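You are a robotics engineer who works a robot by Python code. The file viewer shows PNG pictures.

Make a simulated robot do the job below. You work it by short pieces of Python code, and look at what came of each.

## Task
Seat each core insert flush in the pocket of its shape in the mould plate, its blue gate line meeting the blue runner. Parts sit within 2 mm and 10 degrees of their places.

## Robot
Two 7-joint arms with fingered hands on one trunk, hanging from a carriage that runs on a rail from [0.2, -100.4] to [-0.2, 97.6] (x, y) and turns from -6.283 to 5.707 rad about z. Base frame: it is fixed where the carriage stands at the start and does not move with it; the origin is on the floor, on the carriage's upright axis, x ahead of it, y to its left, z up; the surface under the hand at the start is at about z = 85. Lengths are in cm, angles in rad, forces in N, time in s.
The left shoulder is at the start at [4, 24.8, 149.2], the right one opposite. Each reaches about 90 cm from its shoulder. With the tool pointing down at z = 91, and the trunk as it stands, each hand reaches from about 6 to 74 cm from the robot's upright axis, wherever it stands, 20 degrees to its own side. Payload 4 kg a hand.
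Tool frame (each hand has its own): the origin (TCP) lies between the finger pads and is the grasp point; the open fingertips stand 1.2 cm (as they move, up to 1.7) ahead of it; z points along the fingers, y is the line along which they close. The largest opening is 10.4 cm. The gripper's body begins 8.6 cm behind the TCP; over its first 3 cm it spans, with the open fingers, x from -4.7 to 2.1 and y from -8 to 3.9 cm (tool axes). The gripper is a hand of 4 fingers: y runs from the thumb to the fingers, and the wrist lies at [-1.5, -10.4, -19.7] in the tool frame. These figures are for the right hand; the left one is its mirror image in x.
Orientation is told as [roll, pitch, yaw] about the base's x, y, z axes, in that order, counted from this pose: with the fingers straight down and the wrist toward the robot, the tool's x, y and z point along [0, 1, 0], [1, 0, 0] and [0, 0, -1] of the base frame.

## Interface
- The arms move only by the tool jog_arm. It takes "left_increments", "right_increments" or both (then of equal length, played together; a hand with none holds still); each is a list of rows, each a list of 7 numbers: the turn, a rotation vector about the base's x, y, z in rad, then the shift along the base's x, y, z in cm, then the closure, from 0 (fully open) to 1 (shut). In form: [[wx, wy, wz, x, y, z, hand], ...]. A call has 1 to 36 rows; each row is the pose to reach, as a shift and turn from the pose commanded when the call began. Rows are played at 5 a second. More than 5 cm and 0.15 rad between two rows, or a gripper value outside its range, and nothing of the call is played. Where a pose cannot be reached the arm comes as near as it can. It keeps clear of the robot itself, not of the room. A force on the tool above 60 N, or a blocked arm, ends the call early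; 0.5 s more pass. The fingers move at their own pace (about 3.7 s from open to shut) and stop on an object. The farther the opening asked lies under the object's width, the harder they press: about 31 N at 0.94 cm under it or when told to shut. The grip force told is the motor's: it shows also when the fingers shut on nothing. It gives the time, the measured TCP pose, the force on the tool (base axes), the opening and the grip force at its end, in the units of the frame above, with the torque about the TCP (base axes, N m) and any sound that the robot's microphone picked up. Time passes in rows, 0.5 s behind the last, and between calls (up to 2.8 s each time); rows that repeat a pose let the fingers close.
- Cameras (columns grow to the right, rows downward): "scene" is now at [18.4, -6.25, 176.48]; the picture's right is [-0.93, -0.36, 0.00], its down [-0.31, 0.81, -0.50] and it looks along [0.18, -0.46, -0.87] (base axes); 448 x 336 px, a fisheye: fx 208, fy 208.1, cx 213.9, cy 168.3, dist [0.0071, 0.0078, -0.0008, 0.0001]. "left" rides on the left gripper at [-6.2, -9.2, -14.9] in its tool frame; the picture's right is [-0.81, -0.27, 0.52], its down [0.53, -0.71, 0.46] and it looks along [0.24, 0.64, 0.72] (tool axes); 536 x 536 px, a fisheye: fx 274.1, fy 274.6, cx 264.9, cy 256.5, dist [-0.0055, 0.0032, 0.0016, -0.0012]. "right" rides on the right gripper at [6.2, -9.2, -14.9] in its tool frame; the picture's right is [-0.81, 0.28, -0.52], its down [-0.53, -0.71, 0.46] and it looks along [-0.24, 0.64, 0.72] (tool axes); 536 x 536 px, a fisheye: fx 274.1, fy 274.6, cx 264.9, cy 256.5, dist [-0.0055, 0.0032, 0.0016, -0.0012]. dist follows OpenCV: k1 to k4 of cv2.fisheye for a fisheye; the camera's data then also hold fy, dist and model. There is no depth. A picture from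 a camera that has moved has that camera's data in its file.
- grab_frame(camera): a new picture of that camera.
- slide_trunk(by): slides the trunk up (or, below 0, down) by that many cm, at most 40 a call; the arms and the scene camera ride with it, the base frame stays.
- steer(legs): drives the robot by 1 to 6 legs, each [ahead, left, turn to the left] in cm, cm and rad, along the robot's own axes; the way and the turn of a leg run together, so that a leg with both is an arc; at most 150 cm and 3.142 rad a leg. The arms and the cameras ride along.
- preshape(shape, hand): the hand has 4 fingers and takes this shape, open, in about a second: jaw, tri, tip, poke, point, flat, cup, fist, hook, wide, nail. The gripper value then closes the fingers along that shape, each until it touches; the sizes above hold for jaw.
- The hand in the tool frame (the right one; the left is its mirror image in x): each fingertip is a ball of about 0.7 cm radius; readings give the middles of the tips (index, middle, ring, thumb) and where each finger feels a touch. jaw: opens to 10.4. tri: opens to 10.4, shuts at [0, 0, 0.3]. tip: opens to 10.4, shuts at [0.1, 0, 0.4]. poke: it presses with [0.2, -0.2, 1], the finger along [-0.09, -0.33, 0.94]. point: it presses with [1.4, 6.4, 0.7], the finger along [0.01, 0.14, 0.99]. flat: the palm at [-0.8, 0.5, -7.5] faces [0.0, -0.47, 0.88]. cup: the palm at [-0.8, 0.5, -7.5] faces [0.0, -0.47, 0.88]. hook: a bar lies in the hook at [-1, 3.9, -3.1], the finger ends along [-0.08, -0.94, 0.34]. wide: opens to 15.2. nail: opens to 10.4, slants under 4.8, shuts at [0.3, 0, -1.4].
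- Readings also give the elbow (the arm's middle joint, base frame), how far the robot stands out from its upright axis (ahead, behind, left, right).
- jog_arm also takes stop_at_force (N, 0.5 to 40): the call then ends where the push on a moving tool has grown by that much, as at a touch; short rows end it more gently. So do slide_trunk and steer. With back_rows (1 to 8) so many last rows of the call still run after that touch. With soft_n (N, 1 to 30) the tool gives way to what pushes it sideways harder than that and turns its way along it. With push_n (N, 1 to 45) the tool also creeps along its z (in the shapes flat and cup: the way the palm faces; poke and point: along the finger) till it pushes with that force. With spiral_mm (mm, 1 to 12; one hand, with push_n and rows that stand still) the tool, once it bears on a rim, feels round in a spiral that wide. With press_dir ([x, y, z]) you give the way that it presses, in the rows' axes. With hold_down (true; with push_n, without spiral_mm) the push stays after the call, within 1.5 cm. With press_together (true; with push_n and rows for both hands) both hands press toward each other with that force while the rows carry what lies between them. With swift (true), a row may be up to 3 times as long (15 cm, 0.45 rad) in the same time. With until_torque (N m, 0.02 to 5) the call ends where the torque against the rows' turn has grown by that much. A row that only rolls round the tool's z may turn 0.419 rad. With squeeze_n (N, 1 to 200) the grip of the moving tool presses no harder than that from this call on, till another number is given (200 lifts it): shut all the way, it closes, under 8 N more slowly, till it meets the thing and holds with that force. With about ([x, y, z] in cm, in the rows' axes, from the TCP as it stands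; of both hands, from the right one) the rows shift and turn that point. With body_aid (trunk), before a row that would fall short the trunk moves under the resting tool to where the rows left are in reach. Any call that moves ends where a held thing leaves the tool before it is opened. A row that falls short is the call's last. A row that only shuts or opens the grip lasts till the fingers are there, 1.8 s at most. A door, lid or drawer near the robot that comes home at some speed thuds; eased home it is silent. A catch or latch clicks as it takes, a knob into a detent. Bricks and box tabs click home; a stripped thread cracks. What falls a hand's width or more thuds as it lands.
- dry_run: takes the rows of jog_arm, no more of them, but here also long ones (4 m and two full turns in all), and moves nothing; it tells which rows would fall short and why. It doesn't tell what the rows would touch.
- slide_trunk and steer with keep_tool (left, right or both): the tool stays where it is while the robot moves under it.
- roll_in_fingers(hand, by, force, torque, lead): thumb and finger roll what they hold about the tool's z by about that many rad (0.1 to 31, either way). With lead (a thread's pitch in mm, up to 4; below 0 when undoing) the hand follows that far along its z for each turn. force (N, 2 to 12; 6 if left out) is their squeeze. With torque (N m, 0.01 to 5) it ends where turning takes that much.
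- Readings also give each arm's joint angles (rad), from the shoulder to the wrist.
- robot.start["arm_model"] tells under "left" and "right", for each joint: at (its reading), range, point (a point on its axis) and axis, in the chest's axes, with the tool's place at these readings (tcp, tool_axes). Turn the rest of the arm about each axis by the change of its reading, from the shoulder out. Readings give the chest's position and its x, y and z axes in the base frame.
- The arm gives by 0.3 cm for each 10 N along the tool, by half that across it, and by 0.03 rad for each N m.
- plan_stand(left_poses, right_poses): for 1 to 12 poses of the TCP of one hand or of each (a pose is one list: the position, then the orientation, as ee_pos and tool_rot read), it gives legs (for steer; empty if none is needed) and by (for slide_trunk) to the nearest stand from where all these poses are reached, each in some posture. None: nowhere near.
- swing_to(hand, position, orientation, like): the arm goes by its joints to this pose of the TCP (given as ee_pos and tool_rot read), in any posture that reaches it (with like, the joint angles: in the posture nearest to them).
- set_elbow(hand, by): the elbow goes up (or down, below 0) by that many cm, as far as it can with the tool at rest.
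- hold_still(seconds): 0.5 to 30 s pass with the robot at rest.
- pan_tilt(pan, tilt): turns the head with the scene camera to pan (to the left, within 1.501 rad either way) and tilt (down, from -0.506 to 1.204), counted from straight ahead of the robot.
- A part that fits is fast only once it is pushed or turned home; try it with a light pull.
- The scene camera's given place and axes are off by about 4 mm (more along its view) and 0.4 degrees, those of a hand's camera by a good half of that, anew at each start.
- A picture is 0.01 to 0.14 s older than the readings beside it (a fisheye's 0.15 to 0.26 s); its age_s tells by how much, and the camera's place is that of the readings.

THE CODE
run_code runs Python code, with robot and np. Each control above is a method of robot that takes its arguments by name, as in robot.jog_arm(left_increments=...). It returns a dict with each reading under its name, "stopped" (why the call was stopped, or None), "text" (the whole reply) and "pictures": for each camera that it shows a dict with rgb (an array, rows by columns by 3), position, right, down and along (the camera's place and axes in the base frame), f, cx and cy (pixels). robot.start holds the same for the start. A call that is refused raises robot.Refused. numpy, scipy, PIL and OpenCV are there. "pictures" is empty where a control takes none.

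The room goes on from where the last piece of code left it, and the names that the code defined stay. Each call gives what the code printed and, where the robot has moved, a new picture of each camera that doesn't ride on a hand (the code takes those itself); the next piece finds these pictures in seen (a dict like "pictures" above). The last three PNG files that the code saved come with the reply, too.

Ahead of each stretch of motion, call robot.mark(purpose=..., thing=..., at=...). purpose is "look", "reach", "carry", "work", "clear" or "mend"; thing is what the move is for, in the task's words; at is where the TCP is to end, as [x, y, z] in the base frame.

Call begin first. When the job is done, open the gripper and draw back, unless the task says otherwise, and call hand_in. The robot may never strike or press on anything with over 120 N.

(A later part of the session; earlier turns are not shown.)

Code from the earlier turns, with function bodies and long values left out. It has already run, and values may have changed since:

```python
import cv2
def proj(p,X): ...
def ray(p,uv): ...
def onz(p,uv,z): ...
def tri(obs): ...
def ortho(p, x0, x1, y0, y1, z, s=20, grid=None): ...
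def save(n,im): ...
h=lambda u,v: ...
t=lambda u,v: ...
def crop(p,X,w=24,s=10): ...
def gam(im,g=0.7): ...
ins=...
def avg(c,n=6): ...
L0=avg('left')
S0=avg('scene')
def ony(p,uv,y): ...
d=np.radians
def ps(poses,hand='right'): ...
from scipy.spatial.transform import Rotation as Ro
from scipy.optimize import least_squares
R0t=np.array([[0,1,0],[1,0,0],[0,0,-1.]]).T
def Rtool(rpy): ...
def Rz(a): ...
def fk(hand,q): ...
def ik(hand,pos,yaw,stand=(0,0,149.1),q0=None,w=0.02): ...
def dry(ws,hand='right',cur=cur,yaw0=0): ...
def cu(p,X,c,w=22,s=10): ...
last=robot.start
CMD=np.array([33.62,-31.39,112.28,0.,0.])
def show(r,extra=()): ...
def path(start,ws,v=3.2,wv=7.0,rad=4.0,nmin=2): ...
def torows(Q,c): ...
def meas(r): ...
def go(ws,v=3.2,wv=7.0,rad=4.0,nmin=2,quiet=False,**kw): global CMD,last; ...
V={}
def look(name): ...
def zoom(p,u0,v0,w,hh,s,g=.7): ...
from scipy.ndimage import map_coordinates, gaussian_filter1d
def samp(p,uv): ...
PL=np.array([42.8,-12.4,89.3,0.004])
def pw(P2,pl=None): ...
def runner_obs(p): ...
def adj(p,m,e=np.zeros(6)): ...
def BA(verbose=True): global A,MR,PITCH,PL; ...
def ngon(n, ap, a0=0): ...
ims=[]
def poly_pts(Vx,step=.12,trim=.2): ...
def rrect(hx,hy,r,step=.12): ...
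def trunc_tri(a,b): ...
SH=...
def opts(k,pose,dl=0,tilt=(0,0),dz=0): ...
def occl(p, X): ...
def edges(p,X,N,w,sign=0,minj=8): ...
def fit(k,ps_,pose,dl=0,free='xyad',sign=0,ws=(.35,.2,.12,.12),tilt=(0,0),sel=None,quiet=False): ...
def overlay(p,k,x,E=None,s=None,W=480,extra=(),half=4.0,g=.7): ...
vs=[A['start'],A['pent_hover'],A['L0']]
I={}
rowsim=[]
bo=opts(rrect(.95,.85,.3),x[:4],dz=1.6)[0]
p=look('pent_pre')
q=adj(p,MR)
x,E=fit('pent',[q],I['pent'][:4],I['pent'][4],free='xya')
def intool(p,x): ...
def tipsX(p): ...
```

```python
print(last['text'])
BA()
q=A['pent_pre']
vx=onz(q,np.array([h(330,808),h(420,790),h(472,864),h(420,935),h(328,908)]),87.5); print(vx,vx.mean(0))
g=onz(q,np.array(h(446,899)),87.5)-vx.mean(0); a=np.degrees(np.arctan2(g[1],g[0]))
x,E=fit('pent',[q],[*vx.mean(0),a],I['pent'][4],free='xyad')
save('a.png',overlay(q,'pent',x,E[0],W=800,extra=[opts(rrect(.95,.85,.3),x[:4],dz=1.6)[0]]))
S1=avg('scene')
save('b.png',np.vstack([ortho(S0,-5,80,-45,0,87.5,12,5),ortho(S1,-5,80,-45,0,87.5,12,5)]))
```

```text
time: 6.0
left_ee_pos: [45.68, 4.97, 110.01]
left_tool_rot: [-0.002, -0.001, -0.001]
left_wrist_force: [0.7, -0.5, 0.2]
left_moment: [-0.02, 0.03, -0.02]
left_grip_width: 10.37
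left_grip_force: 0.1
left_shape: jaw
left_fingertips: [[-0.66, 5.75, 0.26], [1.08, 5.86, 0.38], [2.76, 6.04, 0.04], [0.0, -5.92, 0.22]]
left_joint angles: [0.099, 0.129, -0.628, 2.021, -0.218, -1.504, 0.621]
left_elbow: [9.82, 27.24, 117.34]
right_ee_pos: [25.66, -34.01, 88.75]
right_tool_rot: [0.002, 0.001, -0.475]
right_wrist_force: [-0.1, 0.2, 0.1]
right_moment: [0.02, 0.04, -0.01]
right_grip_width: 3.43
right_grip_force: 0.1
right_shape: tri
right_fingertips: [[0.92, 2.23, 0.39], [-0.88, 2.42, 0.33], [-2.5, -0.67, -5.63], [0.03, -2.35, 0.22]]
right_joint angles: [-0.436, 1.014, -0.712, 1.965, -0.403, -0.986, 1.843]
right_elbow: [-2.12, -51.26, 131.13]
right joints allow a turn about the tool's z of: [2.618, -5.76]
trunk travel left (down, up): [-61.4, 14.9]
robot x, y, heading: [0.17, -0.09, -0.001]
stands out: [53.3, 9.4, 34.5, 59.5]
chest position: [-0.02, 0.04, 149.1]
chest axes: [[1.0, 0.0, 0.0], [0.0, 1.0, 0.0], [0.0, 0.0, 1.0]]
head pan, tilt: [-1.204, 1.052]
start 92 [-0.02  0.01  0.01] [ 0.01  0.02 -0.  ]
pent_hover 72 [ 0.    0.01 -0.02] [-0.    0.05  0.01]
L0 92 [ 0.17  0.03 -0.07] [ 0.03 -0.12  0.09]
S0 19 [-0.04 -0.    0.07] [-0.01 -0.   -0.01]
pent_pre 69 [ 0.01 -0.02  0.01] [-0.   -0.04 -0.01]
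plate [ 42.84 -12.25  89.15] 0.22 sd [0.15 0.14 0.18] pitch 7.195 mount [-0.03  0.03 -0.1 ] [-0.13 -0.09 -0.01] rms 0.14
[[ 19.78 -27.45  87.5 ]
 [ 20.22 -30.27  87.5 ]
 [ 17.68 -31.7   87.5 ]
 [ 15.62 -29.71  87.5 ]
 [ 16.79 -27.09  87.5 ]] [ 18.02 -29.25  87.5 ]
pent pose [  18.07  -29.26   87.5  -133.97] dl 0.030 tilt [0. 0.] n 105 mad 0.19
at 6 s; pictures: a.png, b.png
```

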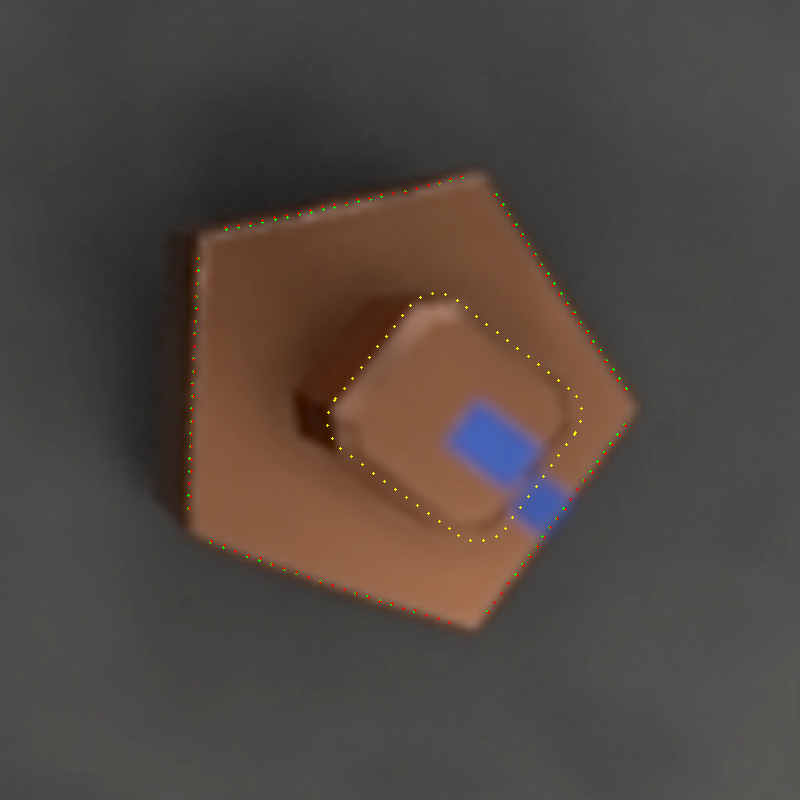

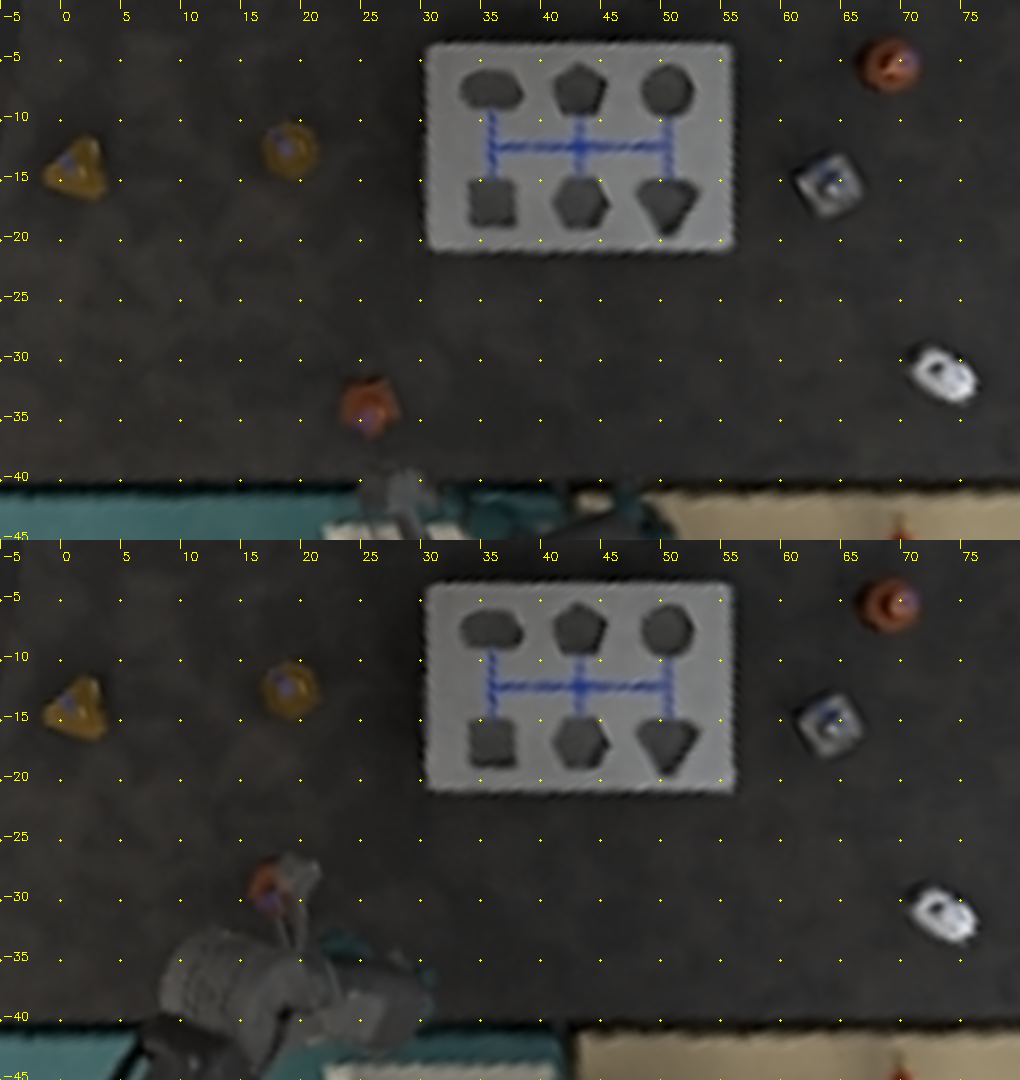

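```python
I['pent']=x.copy()
robot.mark(purpose='mend',thing='pentagon core insert',at=[18.1,-29.25,88.8])
r=go([(25.0,-33.6,92.5,-30,0.68),(18.12,-29.22,92.5,-44,0.68),(18.12,-29.22,88.8,-44,0.70)],v=1.8,rad=1.8,quiet=True)
p=look('pent_pre2'); print(meas(last),last['right_wrist_force'],last['right_fingertips'])
BA(False); q=A['pent_pre2']
x,E=fit('pent',[q],I['pent'][:4],I['pent'][4],free='xya')
print(intool(p,x))
save('a.png',overlay(q,'pent',x,E[0],W=900,extra=[tipsX(p)],half=4.5))
x2,E=fit('pent',[q,A['pent_pre']],I['pent'][:4],I['pent'][4],free='xyzad')
```

```text
rows 11 cmd [ 18.12 -29.22  88.8  -44.     0.7 ] stopped None
[ 18.21 -29.23  88.81 -43.6 ] [-0.4, -1.2, -0.1] [[0.91, 2.24, 0.46], [-0.92, 2.3, 0.34], [-2.5, -0.67, -5.63], [-0.03, -2.37, 0.25]]
plate [ 42.84 -12.31  89.19] 0.19 sd [0.13 0.13 0.17] pitch 7.192 mount [ 0.01  0.06 -0.08] [-0.09 -0.09  0.05] rms 0.17
pent pose [  18.12  -29.31   87.5  -133.93] dl 0.030 tilt [0. 0.] n 63 mad 0.31
[-0.12 -0.01  1.31]
pent pose [  18.1   -29.29   87.54 -134.1 ] dl 0.034 tilt [0. 0.] n 168 mad 0.16
at 9 s; pictures: scene, hand.png, a.png
```

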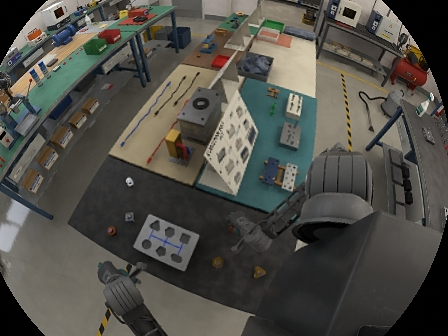

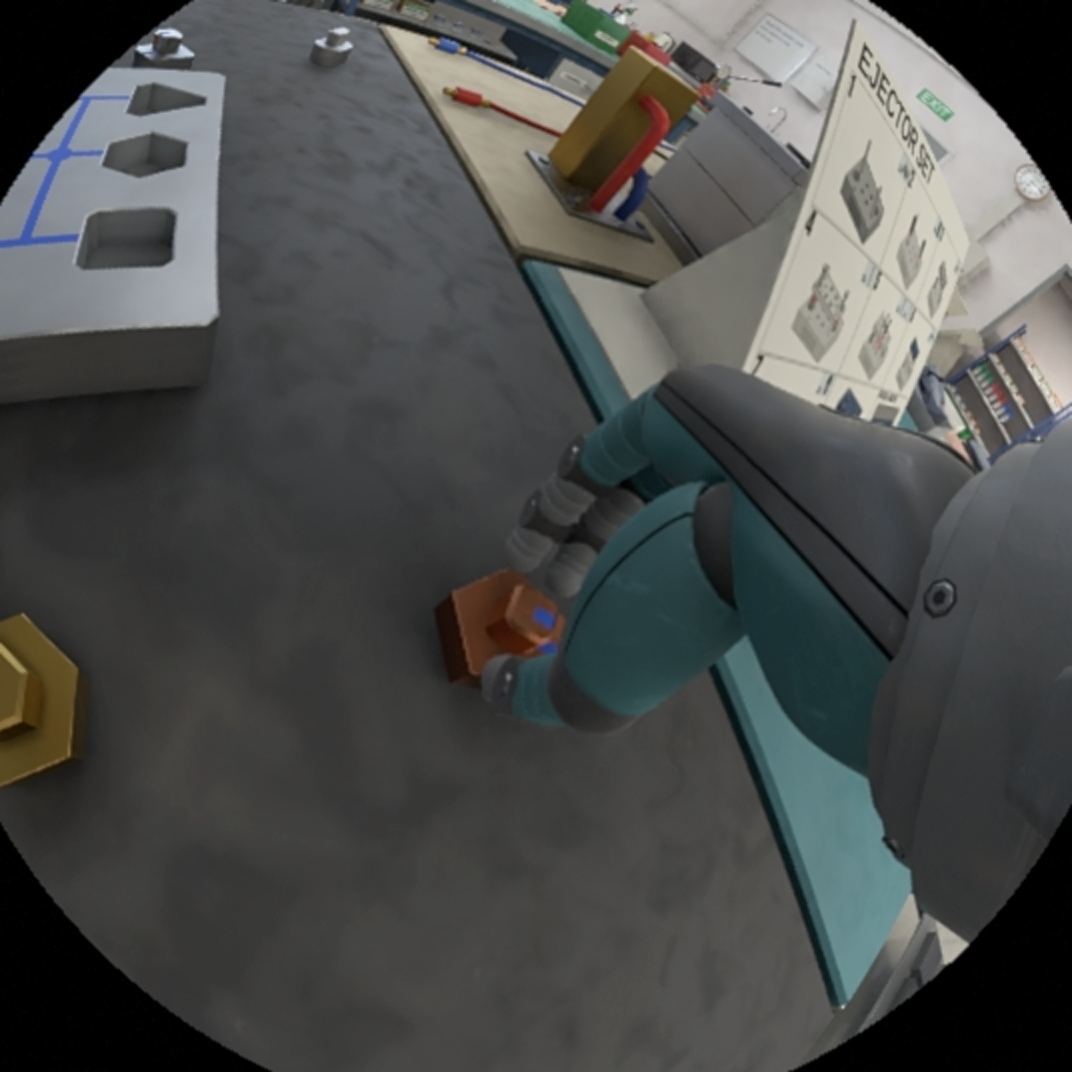

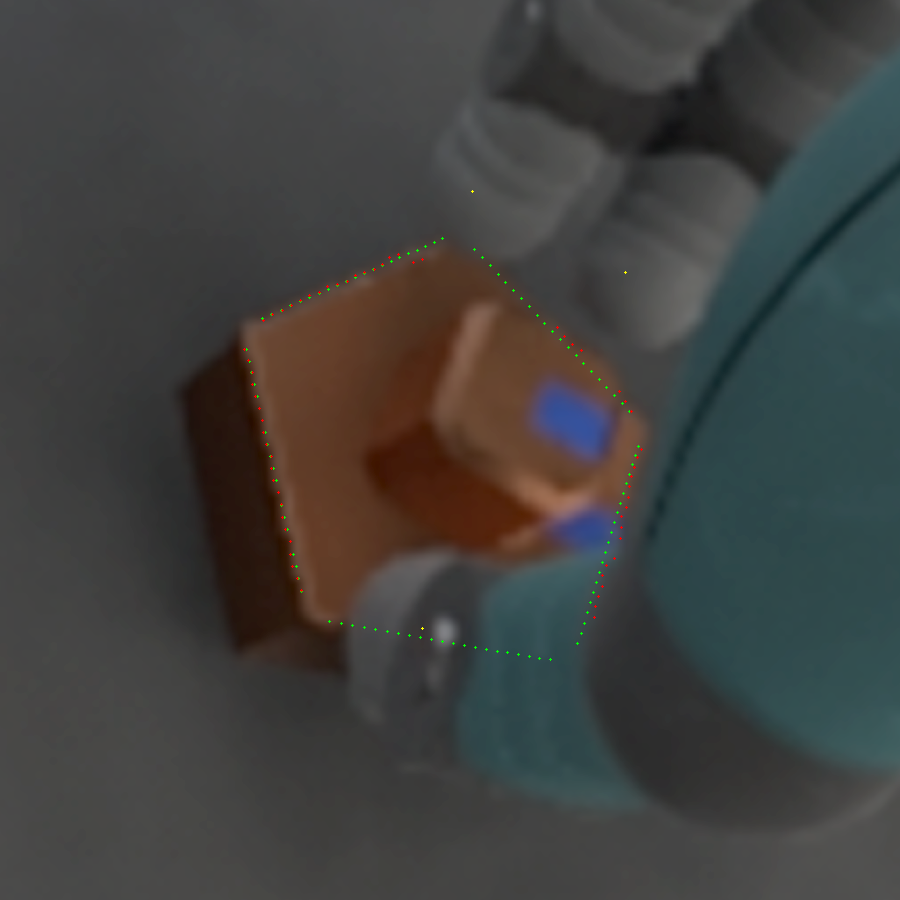

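```python
def grip(g,n=1,**kw):
    global last
    r=robot.jog_arm(right_increments=[[0,0,0,0,0,0,g]]*n,**kw); last=r; CMD[4]=g; show(r); return r
robot.mark(purpose='reach',thing='pentagon core insert',at=[18.1,-29.25,88.8])
r=grip(1.0,2,squeeze_n=18)
p=look('pent_grip'); BA(False); q=A['pent_grip']
x,E=fit('pent',[q],x2[:4],x2[4],free='xya')
print(intool(p,x))
save('a.png',overlay(q,'pent',x2,None,W=900,extra=[tipsX(p),opts(rrect(.93,.82,.4),x2[:4],dz=1.5)[0]],half=4.5))
```

```text
time: 10.7
right_ee_pos: [18.21, -29.23, 88.81]
right_tool_rot: [0.001, 0.002, -0.761]
right_wrist_force: [0.3, 0.9, -0.2]
right_mean force: [0.27, 0.15, 0.15]
right_moment: [0.01, -0.01, 0.01]
right_grip_width: 1.5
right_grip_force: 12.3
right_shape: tri
right_fingertips: [[0.88, 1.21, 0.45], [-0.84, 1.52, 0.36], [-2.61, -0.65, -6.2], [-0.01, -1.4, 0.25]]
right_touch: [[0.48, 0.83, 0.38], [-0.89, 0.98, 0.28], -, [0.03, -0.8, 0.29]]
right_joint angles: [-0.559, 0.838, -0.754, 2.023, -0.55, -1.278, 2.035]
right_elbow: [-6.3, -47.65, 128.15]
right joints allow a turn about the tool's z of: [2.269, -5.934]
robot x, y, heading: [0.17, -0.09, -0.001]
chest position: [-0.02, 0.05, 149.12]
plate [ 42.82 -12.32  89.18] 0.18 sd [0.13 0.12 0.17] pitch 7.191 mount [ 0.03  0.08 -0.08] [-0.1  -0.11  0.04] rms 0.16
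pent pose [  18.01  -29.26   87.54 -135.  ] dl 0.034 tilt [0. 0.] n 44 mad 0.18
[-0.16 -0.12  1.27]
at 11 s; pictures: scene, hand.png, a.png
```

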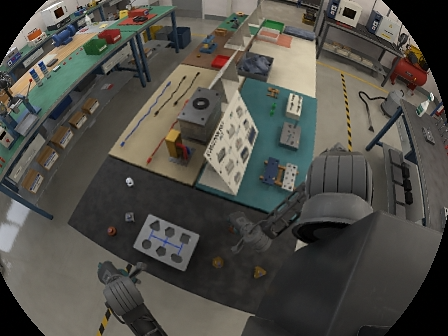

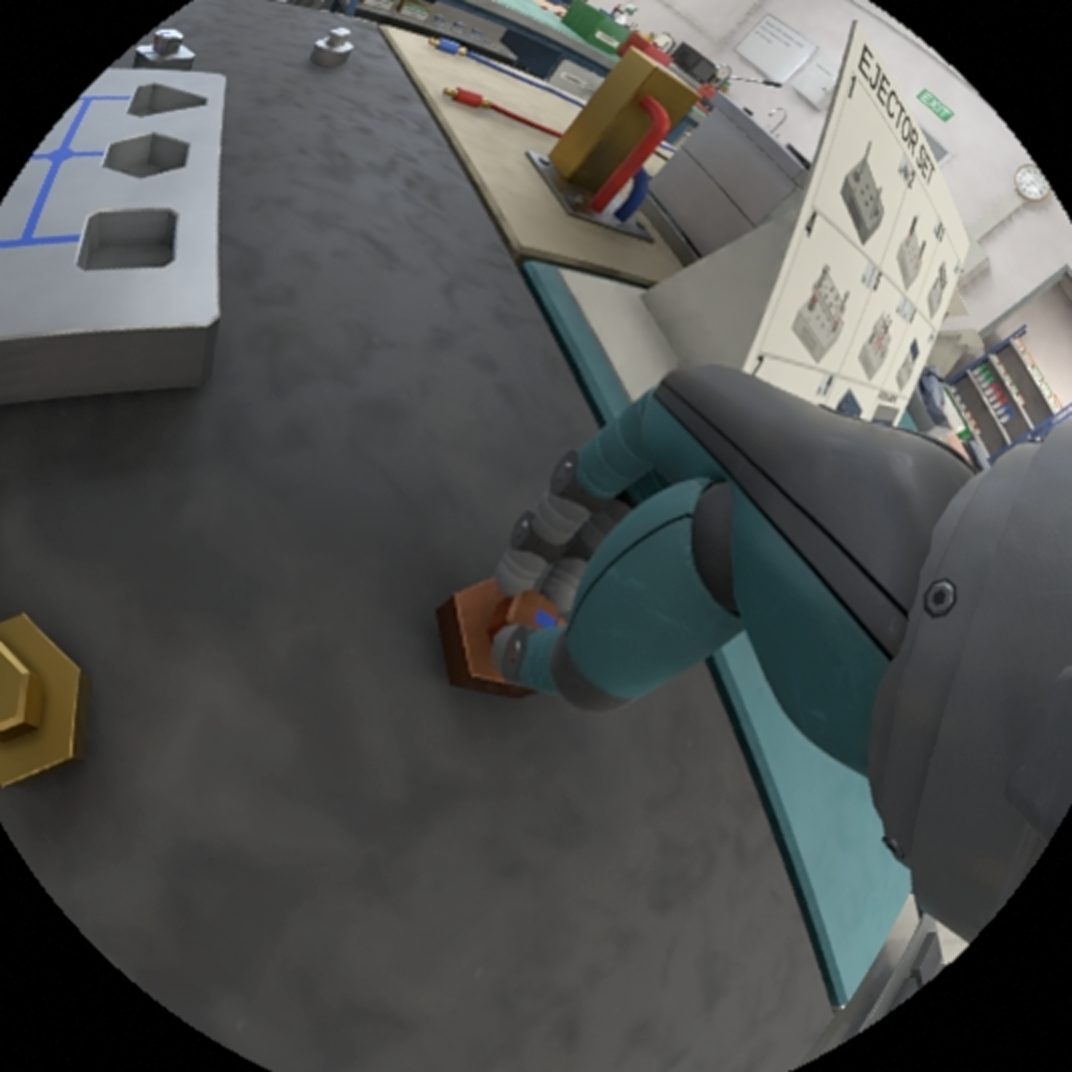

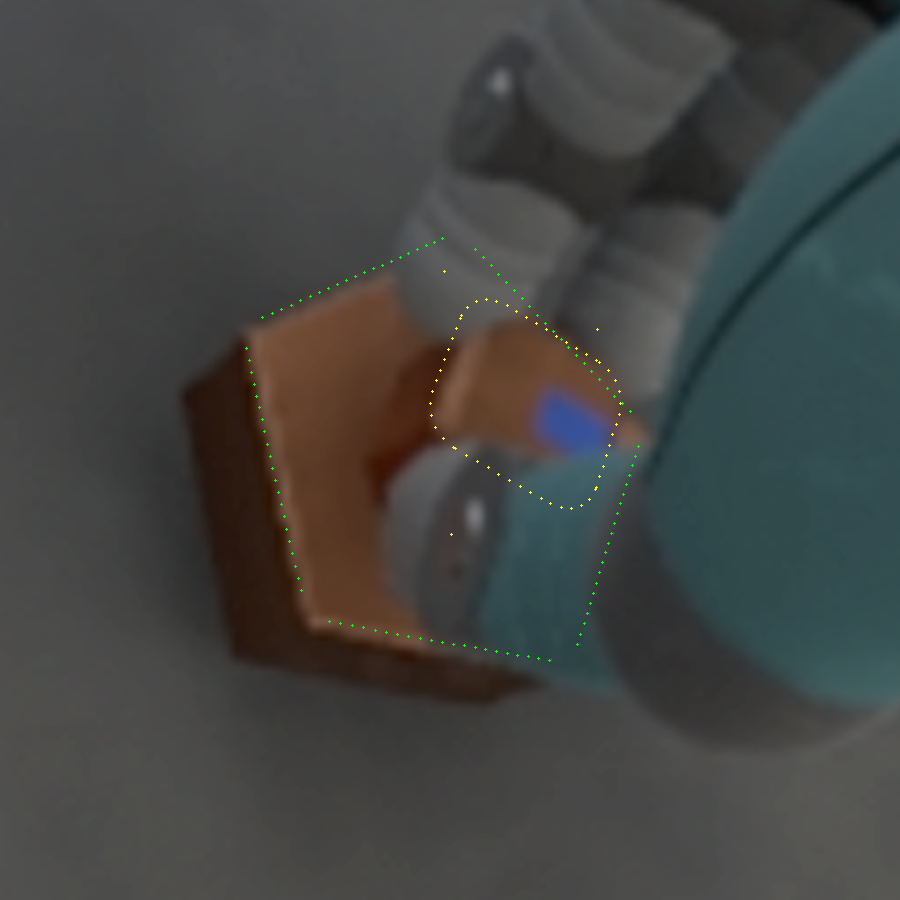

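```python
PK={'oval':(-7.2,4.6,-90),'pent':(0,4.6,-90),'round':(7.2,4.6,-90),'sq':(-7.2,-4.6,90),'hex':(0,-4.6,90),'tri':(7.2,-4.6,90)}
def pocket(k): return np.r_[pw(np.array(PK[k][:2])),PK[k][2]+np.degrees(PL[3])]
for k in PK:
    xx,E=fit(k,[A['start'],A['L0']],pocket(k),0.1,free='xyad' if k!='round' else 'xyd',sign=1,quiet=True)
    print(k,(xx[:3]-PL[:3])@Rz(PL[3]),xx[3:5])
G={'pent':(intool(p,x),x[3]-np.degrees(p['rpy'][2]),x[4])}
def incam(q,x): return np.stack([q['right'],q['down'],q['along']])@(x[:3]-q['position'])
def fromcam(q,c): return q['position']+c@np.stack([q['right'],q['down'],q['along']])
GC={'pent':incam(q,x)}
def target(k,hgt):
    o,da,_=G[k]; pk=pocket(k); yaw=(pk[3]-da+180)%360-180
    return np.r_[pk[:3]+[0,0,hgt]-Rtool([0,0,d(yaw)])@o,yaw,1.0]
T=target('pent',2.5); print(T)
robot.mark(purpose='carry',thing='pentagon core insert',at=list(map(float,target('pent',0)[:3])))
r=go([(*CMD[:2],96,CMD[3],1),(*T[:2],96,T[3],1),T],v=2.6,rad=3)
p=look('pent_over'); BA(); q=A['pent_over']
x0=np.r_[fromcam(q,GC['pent']),G['pent'][1]+np.degrees(p['rpy'][2])]
x,E=fit('pent',[q],x0,G['pent'][2],free='xya'); print(x0,pocket('pent'))
save('a.png',overlay(q,'pent',x,E[0],W=1000,extra=[opts('pent',x[:4],x[4],dz=-1.65)[0],opts('pent',pocket('pent'),0.1)[0]],half=5))
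```

```text
oval [-7.17  4.61  0.  ] [-90.8    0.12]
pent [-0.01  4.61  0.  ] [-89.85   0.06]
round [7.15 4.61 0.  ] [-89.82   0.1 ]
sq [-7.2  -4.63  0.  ] [90.17  0.05]
hex [-0.04 -4.56  0.  ] [89.87  0.1 ]
tri [ 7.16 -4.59  0.  ] [90.55  0.08]
[42.92 -7.55 92.95  1.58  1.  ]
time: 12.1
right_ee_pos: [20.42, -27.46, 95.81]
right_tool_rot: [0.002, 0.002, -0.701]
right_wrist_force: [-0.4, 1.0, 0.8]
right_moment: [0.0, 0.01, 0.0]
right_grip_width: 0.0
right_grip_force: 0.0
right_shape: tri
right_fingertips: [[0.87, 0.48, 0.4], [-0.93, 0.72, 0.33], [-2.5, -0.69, -5.58], [0.01, -0.6, 0.33]]
right_joint angles: [-0.555, 0.923, -0.73, 2.258, -0.48, -1.407, 1.911]
right_elbow: [-5.21, -49.47, 129.98]
right joints allow a turn about the tool's z of: [1.571, -1.571]
robot x, y, heading: [0.17, -0.09, -0.001]
chest position: [-0.03, 0.05, 149.05]
stopped in row 5 (right hand): the held thing left the tool; the commanded pose is now the measured one
rows 19 cmd [ 20.42 -27.46  95.81 -40.16   1.  ] stopped stopped in row 5 (right hand): the held thing left the tool; the commanded pose is now the measured one
start 92 [-0.03  0.    0.01] [0.01 0.03 0.  ]
pent_hover 72 [ 0.05  0.03 -0.03] [0.01 0.06 0.02]
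L0 92 [ 0.23 -0.04 -0.08] [-0.02 -0.16  0.06]
S0 19 [-0.02 -0.03  0.07] [-0.06 -0.04 -0.03]
pent_pre 69 [0.05 0.   0.02] [ 0.   -0.   -0.01]
pent_pre2 53 [-0.04  0.02 -0.02] [ 0.01 -0.03  0.04]
pent_grip 57 [0.01 0.06 0.01] [0.03 0.01 0.07]
pent_over 92 [-0.06 -0.23  0.  ] [-0.07 -0.04 -0.21]
plate [ 42.92 -12.36  89.15] 0.16 sd [0.12 0.12 0.17] pitch 7.197 mount [ 0.08  0.04 -0.04] [-0.14 -0.06  0.06] rms 0.26
pent pose [ 17.22 -34.4   94.67 -50.39] dl 0.034 tilt [0. 0.] n 12 mad 0.11
[  20.08  -27.79   94.67 -131.56] [ 42.91  -7.76  89.15 -89.84]
at 12 s; pictures: scene, hand.png, a.png
```

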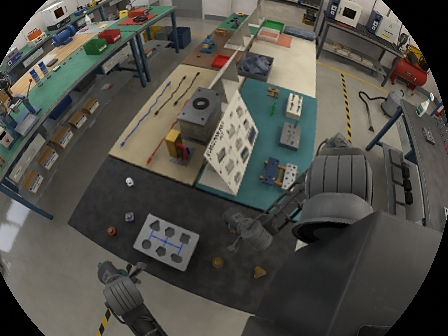

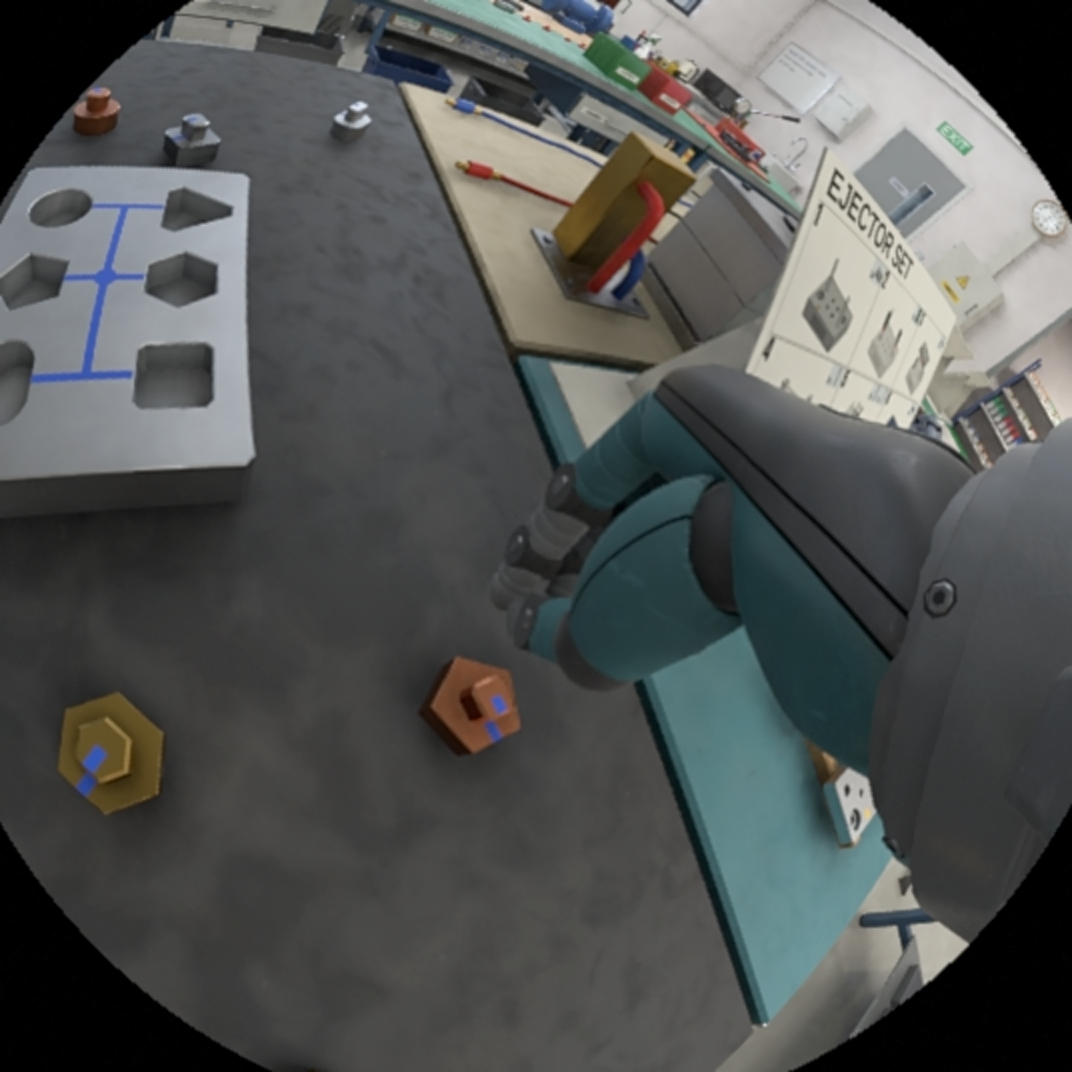

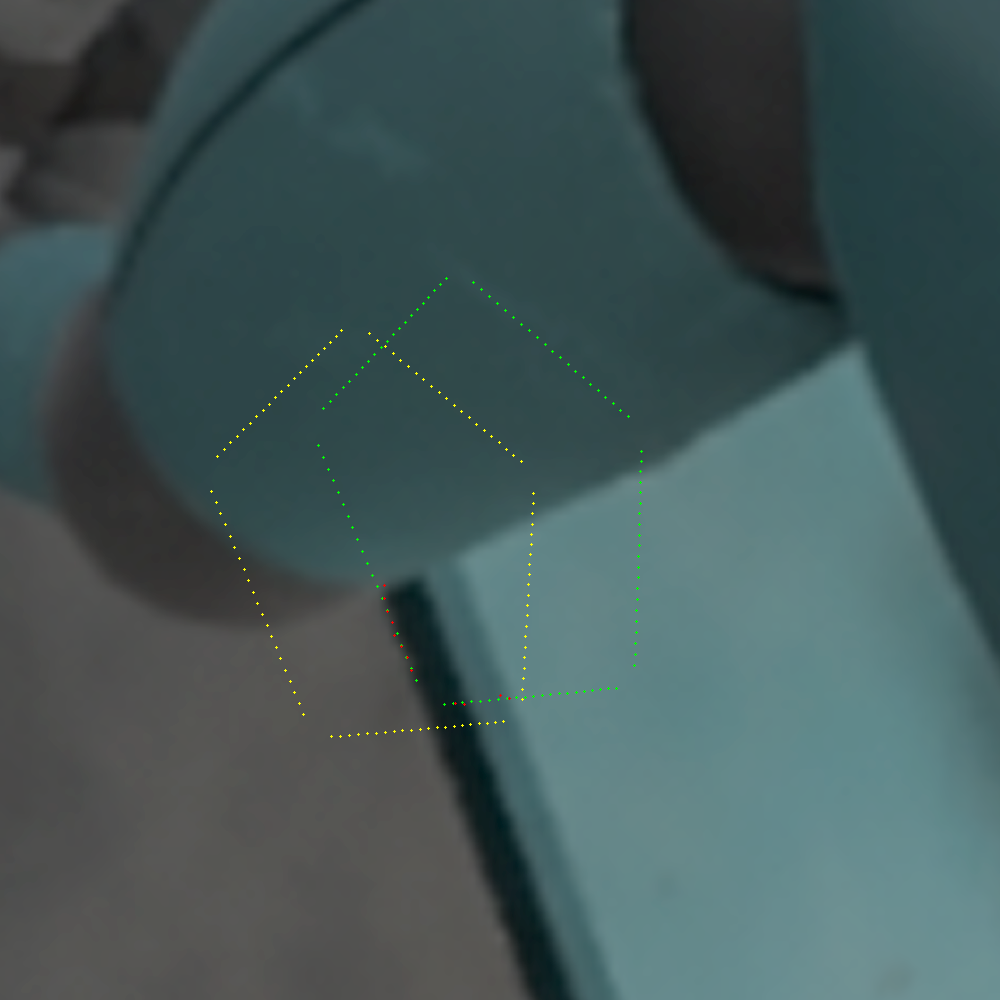

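```python
del V['pent_over']
p=look('pent_h3'); BA(); q=A['pent_h3']
vx=onz(q,np.array([h(457,657),h(510,671),h(520,727),h(473,753),h(430,708)]),87.5)
g=onz(q,np.array(h(497,740)),87.5)-vx.mean(0); a=np.degrees(np.arctan2(g[1],g[0]))
x,E=fit('pent',[q],[*vx.mean(0),a],0.035,free='xyad'); I['pent']=x
xh,Eh=fit('hex',[q,A['start']],[19.3,-12.9,87.5,130],0,free='xyzad'); I['hex']=xh
save('a.png',np.hstack([overlay(q,'pent',x,E[0],W=700,extra=[opts(rrect(.95,.87,.4),x[:4],dz=1.5)[0]]),overlay(q,'hex',xh,Eh[0],W=700,extra=[opts(poly_pts(ngon(6,1.1),trim=0),xh[:4],dz=1.5)[0]])]))
for n,pp in A.items():
    if n[0] in 'LS': continue
    Rt=Rtool([0,0,d(pp['cmd'][3])]); C=np.stack([pp['right'],pp['down'],pp['along']],1)
    print(n,Rt.T@(pp['position']-pp['cmd'][:3]),Rtool(pp['rpy']).T@(pp['position']-pp['tcp']),np.degrees(Ro.from_matrix(Rt.T@C).as_euler('xyz')))
save('b.png',np.hstack([gam(ortho(A['pent_pre'],16,20,-31.3,-27.3,89.05,150,1)),gam(ortho(q,x[0]-2,x[0]+2.001,x[1]-2,x[1]+2.001,89.05,150,1))]))
```

```text
start 92 [-0.03  0.    0.01] [0.01 0.03 0.  ]
pent_hover 72 [ 0.05  0.03 -0.03] [0.01 0.07 0.02]
L0 92 [ 0.23 -0.04 -0.08] [-0.02 -0.16  0.06]
S0 19 [-0.02 -0.03  0.07] [-0.06 -0.04 -0.03]
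pent_pre 69 [0.05 0.   0.02] [ 0.   -0.   -0.01]
pent_pre2 53 [-0.04  0.02 -0.02] [ 0.01 -0.03  0.04]
pent_grip 57 [0.01 0.06 0.01] [0.03 0.01 0.07]
pent_h3 92 [-0.06 -0.23  0.  ] [-0.07 -0.04 -0.2 ]
plate [ 42.92 -12.36  89.15] 0.16 sd [0.12 0.12 0.17] pitch 7.197 mount [ 0.07  0.04 -0.04] [-0.14 -0.06  0.06] rms 0.26
pent pose [  18.21  -29.47   87.5  -171.08] dl 0.051 tilt [0. 0.] n 78 mad 0.11
hex pose [ 19.17 -12.87  87.34 131.58] dl 0.104 tilt [0. 0.] n 185 mad 0.13
start [  6.    -9.26 -14.88] [  6.    -9.29 -14.82] [ 32.    31.   161.24]
pent_hover [  5.9   -9.22 -14.81] [  6.02  -9.06 -15.03] [ 31.94  31.   161.19]
pent_pre [  6.09  -9.23 -15.  ] [  6.14  -9.15 -15.03] [ 32.02  31.   161.08]
pent_pre2 [  6.03  -9.15 -14.84] [  6.05  -9.23 -14.8 ] [ 31.86  30.94 160.93]
pent_grip [  6.09  -9.15 -14.86] [  6.12  -9.2  -14.83] [ 31.83  30.95 160.87]
pent_h3 [  5.83  -9.14 -14.95] [  5.86  -9.17 -14.92] [ 31.88  30.98 161.45]
at 12 s; pictures: hand.png, a.png, b.png
```

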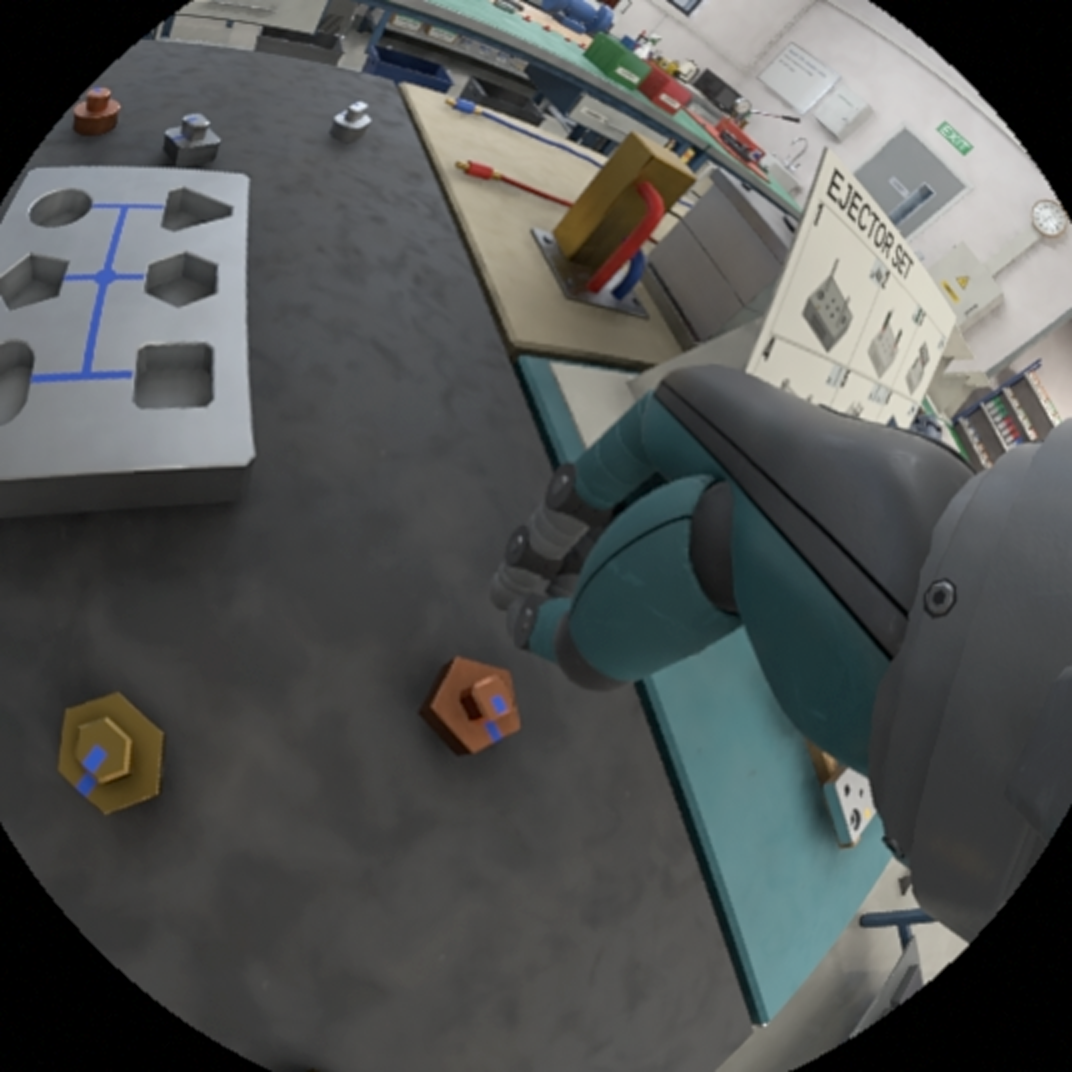

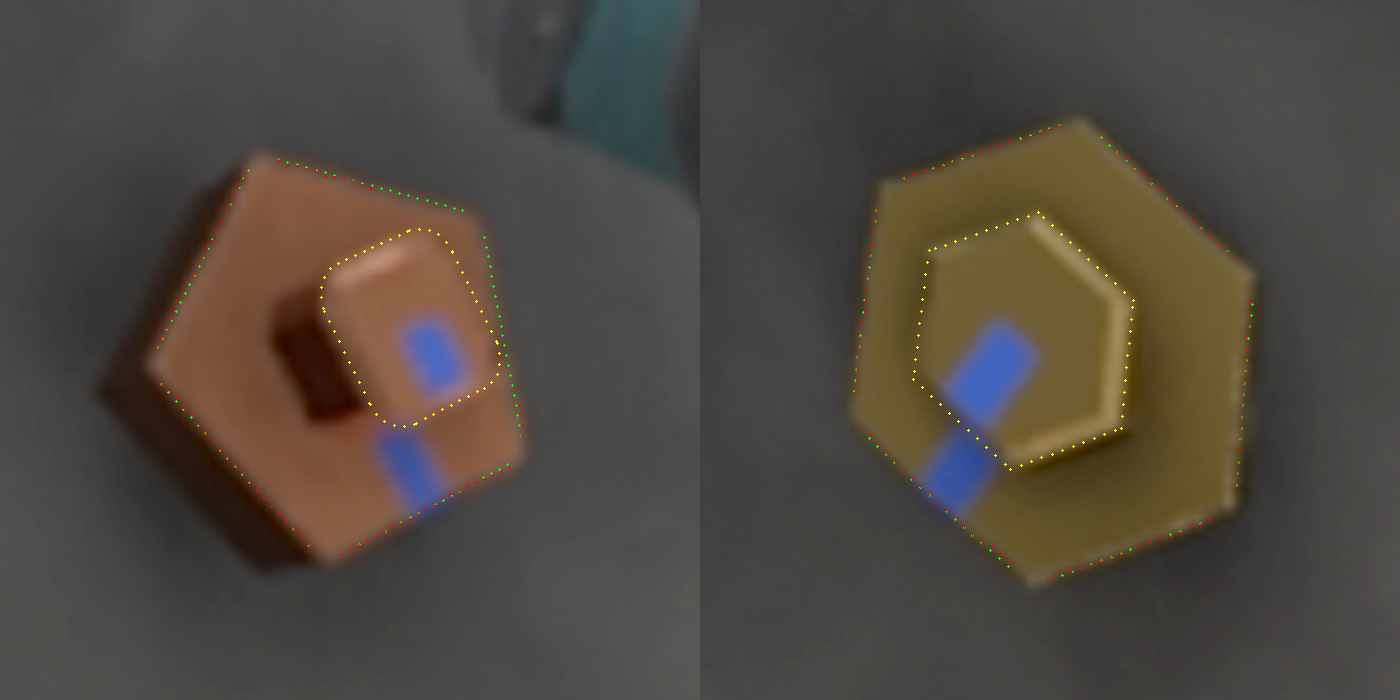

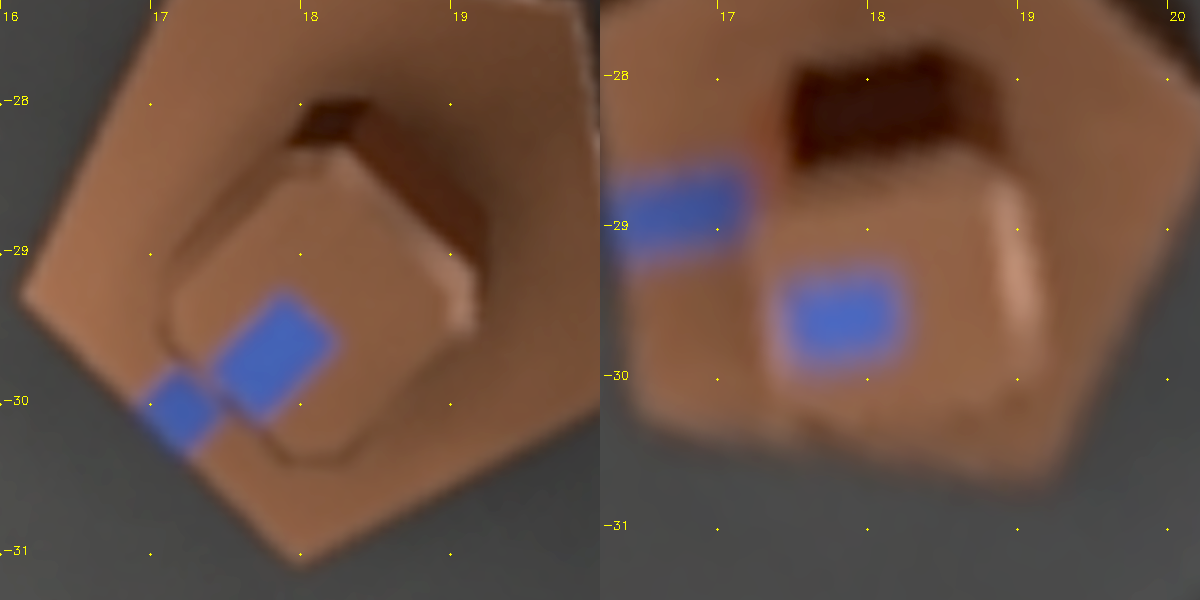

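```python
TTC=np.array([6.08,-9.02,-14.85])
def Cm(q): return np.stack([q['right'],q['down'],q['along']],1)
def RTC(): return Ro.from_matrix([Rtool(pp['rpy']).T@Cm(pp) for n,pp in A.items() if n[0] not in 'LS']).mean().as_matrix()
def toolpose(q):
    Rt=Cm(q)@RTC().T; rpy=Ro.from_matrix(Rt@R0t.T).as_euler('xyz')
    return q['position']-Rt@TTC,Rt,np.degrees(rpy)
def intool(q,x):
    tp,Rt,_=toolpose(q); return Rt.T@(x[:3]-tp)
wrap=lambda a:(a+180)%360-180
def off(q):   # command minus true
    tp,Rt,rpy=toolpose(q); return np.r_[q['cmd'][:3]-tp,wrap(q['cmd'][3]-rpy[2])]
def grasp_cmd(q,x,yaw,o=(0.08,0.03,1.28)):
    return np.r_[x[:3]-Rtool([0,0,d(yaw)])@np.array(o),yaw]+off(q)
print(off(q))
for yaw,yp in ((8.9,90),(-81.1,0)):
    c=grasp_cmd(q,I['pent'],yaw)
    print(c,dry([(*c[:2],93,c[3]),tuple(c),(*c[:2],95,c[3]),(42.9,-7.7,95,yp),(42.9,-7.7,90.4,yp)],cur=CMD[:3],yaw0=CMD[3]))
    q1=ik('right',c[:3],yaw,q0=p['q']);print(q1); print(ik('right',(42.9,-7.7,90.4),yp,q0=q1[0]))
```

```text
[ 0.3   0.1  -0.08  0.18]
[ 18.49 -29.46  88.7    9.08] every row is in reach
right fingertips at the last pose, as now bent (base frame): [[41.9, -7.1, 90.0], [43.7, -6.8, 90.1], [45.3, -8.3, 96.0], [42.8, -8.2, 90.1]]
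(array([-0.56,  1.14, -0.8 ,  2.  , -0.74, -0.65,  1.71]), np.float64(7.286191838706428e-07), array([ -2.43, -53.39, 134.77]), array([  8.4 , -32.56, 108.43]))
(array([ 0.81,  0.59, -1.57,  1.36, -1.48,  0.61,  2.02]), np.float64(1.8010906936611567e-05), array([ 24.67, -40.31, 129.22]), array([ 44.41, -18.15, 110.13]))
[ 18.43 -29.36  88.7  -80.92] every row is in reach
right fingertips at the last pose, as now bent (base frame): [[43.3, -6.7, 90.0], [43.6, -8.5, 90.1], [42.1, -10.2, 96.0], [42.2, -7.6, 90.1]]
(array([-0.6 ,  0.47, -0.49,  1.97, -0.5 , -1.56,  2.15]), np.float64(3.7514807937971483e-06), array([-10.57, -38.16, 123.17]), array([ 15.32, -19.27, 108.43]))
(array([-0.02,  0.25, -0.7 ,  1.64, -0.3 , -0.99,  0.87]), np.float64(2.2524103639968504e-05), array([  5.57, -30.96, 117.13]), array([ 32.45,  -9.2 , 110.13]))
at 12 s; pictures: scene
```

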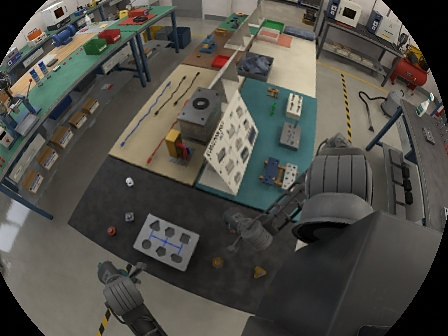

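```python
robot.mark(purpose='mend',thing='pentagon core insert',at=[18.2,-29.45,88.8])
r=robot.preshape(shape='tip',hand='right'); CMD[4]=0; print(r['right_fingertips'],meas(r))
r=go([(18.3,-29.4,91.5,-81,0.66)],wv=6,nmin=11)
p=look('pent_h4'); BA(False); q=A['pent_h4']
x,E=fit('pent',[q],I['pent'][:4],0.04,free='xya',ws=(.45,.3,.2,.12,.12)); print(intool(q,x),off(q),toolpose(q)[2])
save('a.png',overlay(q,'pent',x,E[0],W=800,extra=[tipsX(p)],half=4.5))
```

```text
[[0.07, 5.53, 0.43], [-0.88, -0.56, -4.41], [-2.57, -0.71, -5.44], [0.07, -5.69, 0.14]] [ 20.42 -27.46  95.81 -40.11]
time: 15.8
right_ee_pos: [18.22, -29.38, 91.52]
right_tool_rot: [0.007, 0.004, -1.416]
right_wrist_force: [0.1, 0.2, -0.1]
right_moment: [-0.02, -0.02, -0.02]
right_grip_width: 3.02
right_grip_force: 0.0
right_shape: tip
right_fingertips: [[0.03, 1.64, 0.29], [-0.93, -0.37, -4.91], [-2.46, -0.7, -5.7], [0.15, -1.9, 0.15]]
right_joint angles: [-0.572, 0.602, -0.569, 2.073, -0.403, -1.663, 2.234]
right_elbow: [-8.85, -42.02, 124.31]
right joints allow a turn about the tool's z of: [1.396, -2.443]
robot x, y, heading: [0.17, -0.09, -0.001]
chest position: [-0.05, 0.1, 149.15]
rows 11 cmd [ 18.3  -29.4   91.5  -81.     0.66] stopped None
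plate [ 42.92 -12.36  89.15] 0.16 sd [0.12 0.12 0.17] pitch 7.197 mount [ 0.07  0.04 -0.04] [-0.14 -0.06  0.06] rms 0.26
pent pose [  18.24  -29.34   87.5  -171.79] dl 0.040 tilt [0. 0.] n 76 mad 0.21
[-0.02  0.06  4.14] [ 0.06 -0.11 -0.14  0.01] [  0.3    0.16 -81.01]
at 16 s; pictures: scene, hand.png, a.png
```

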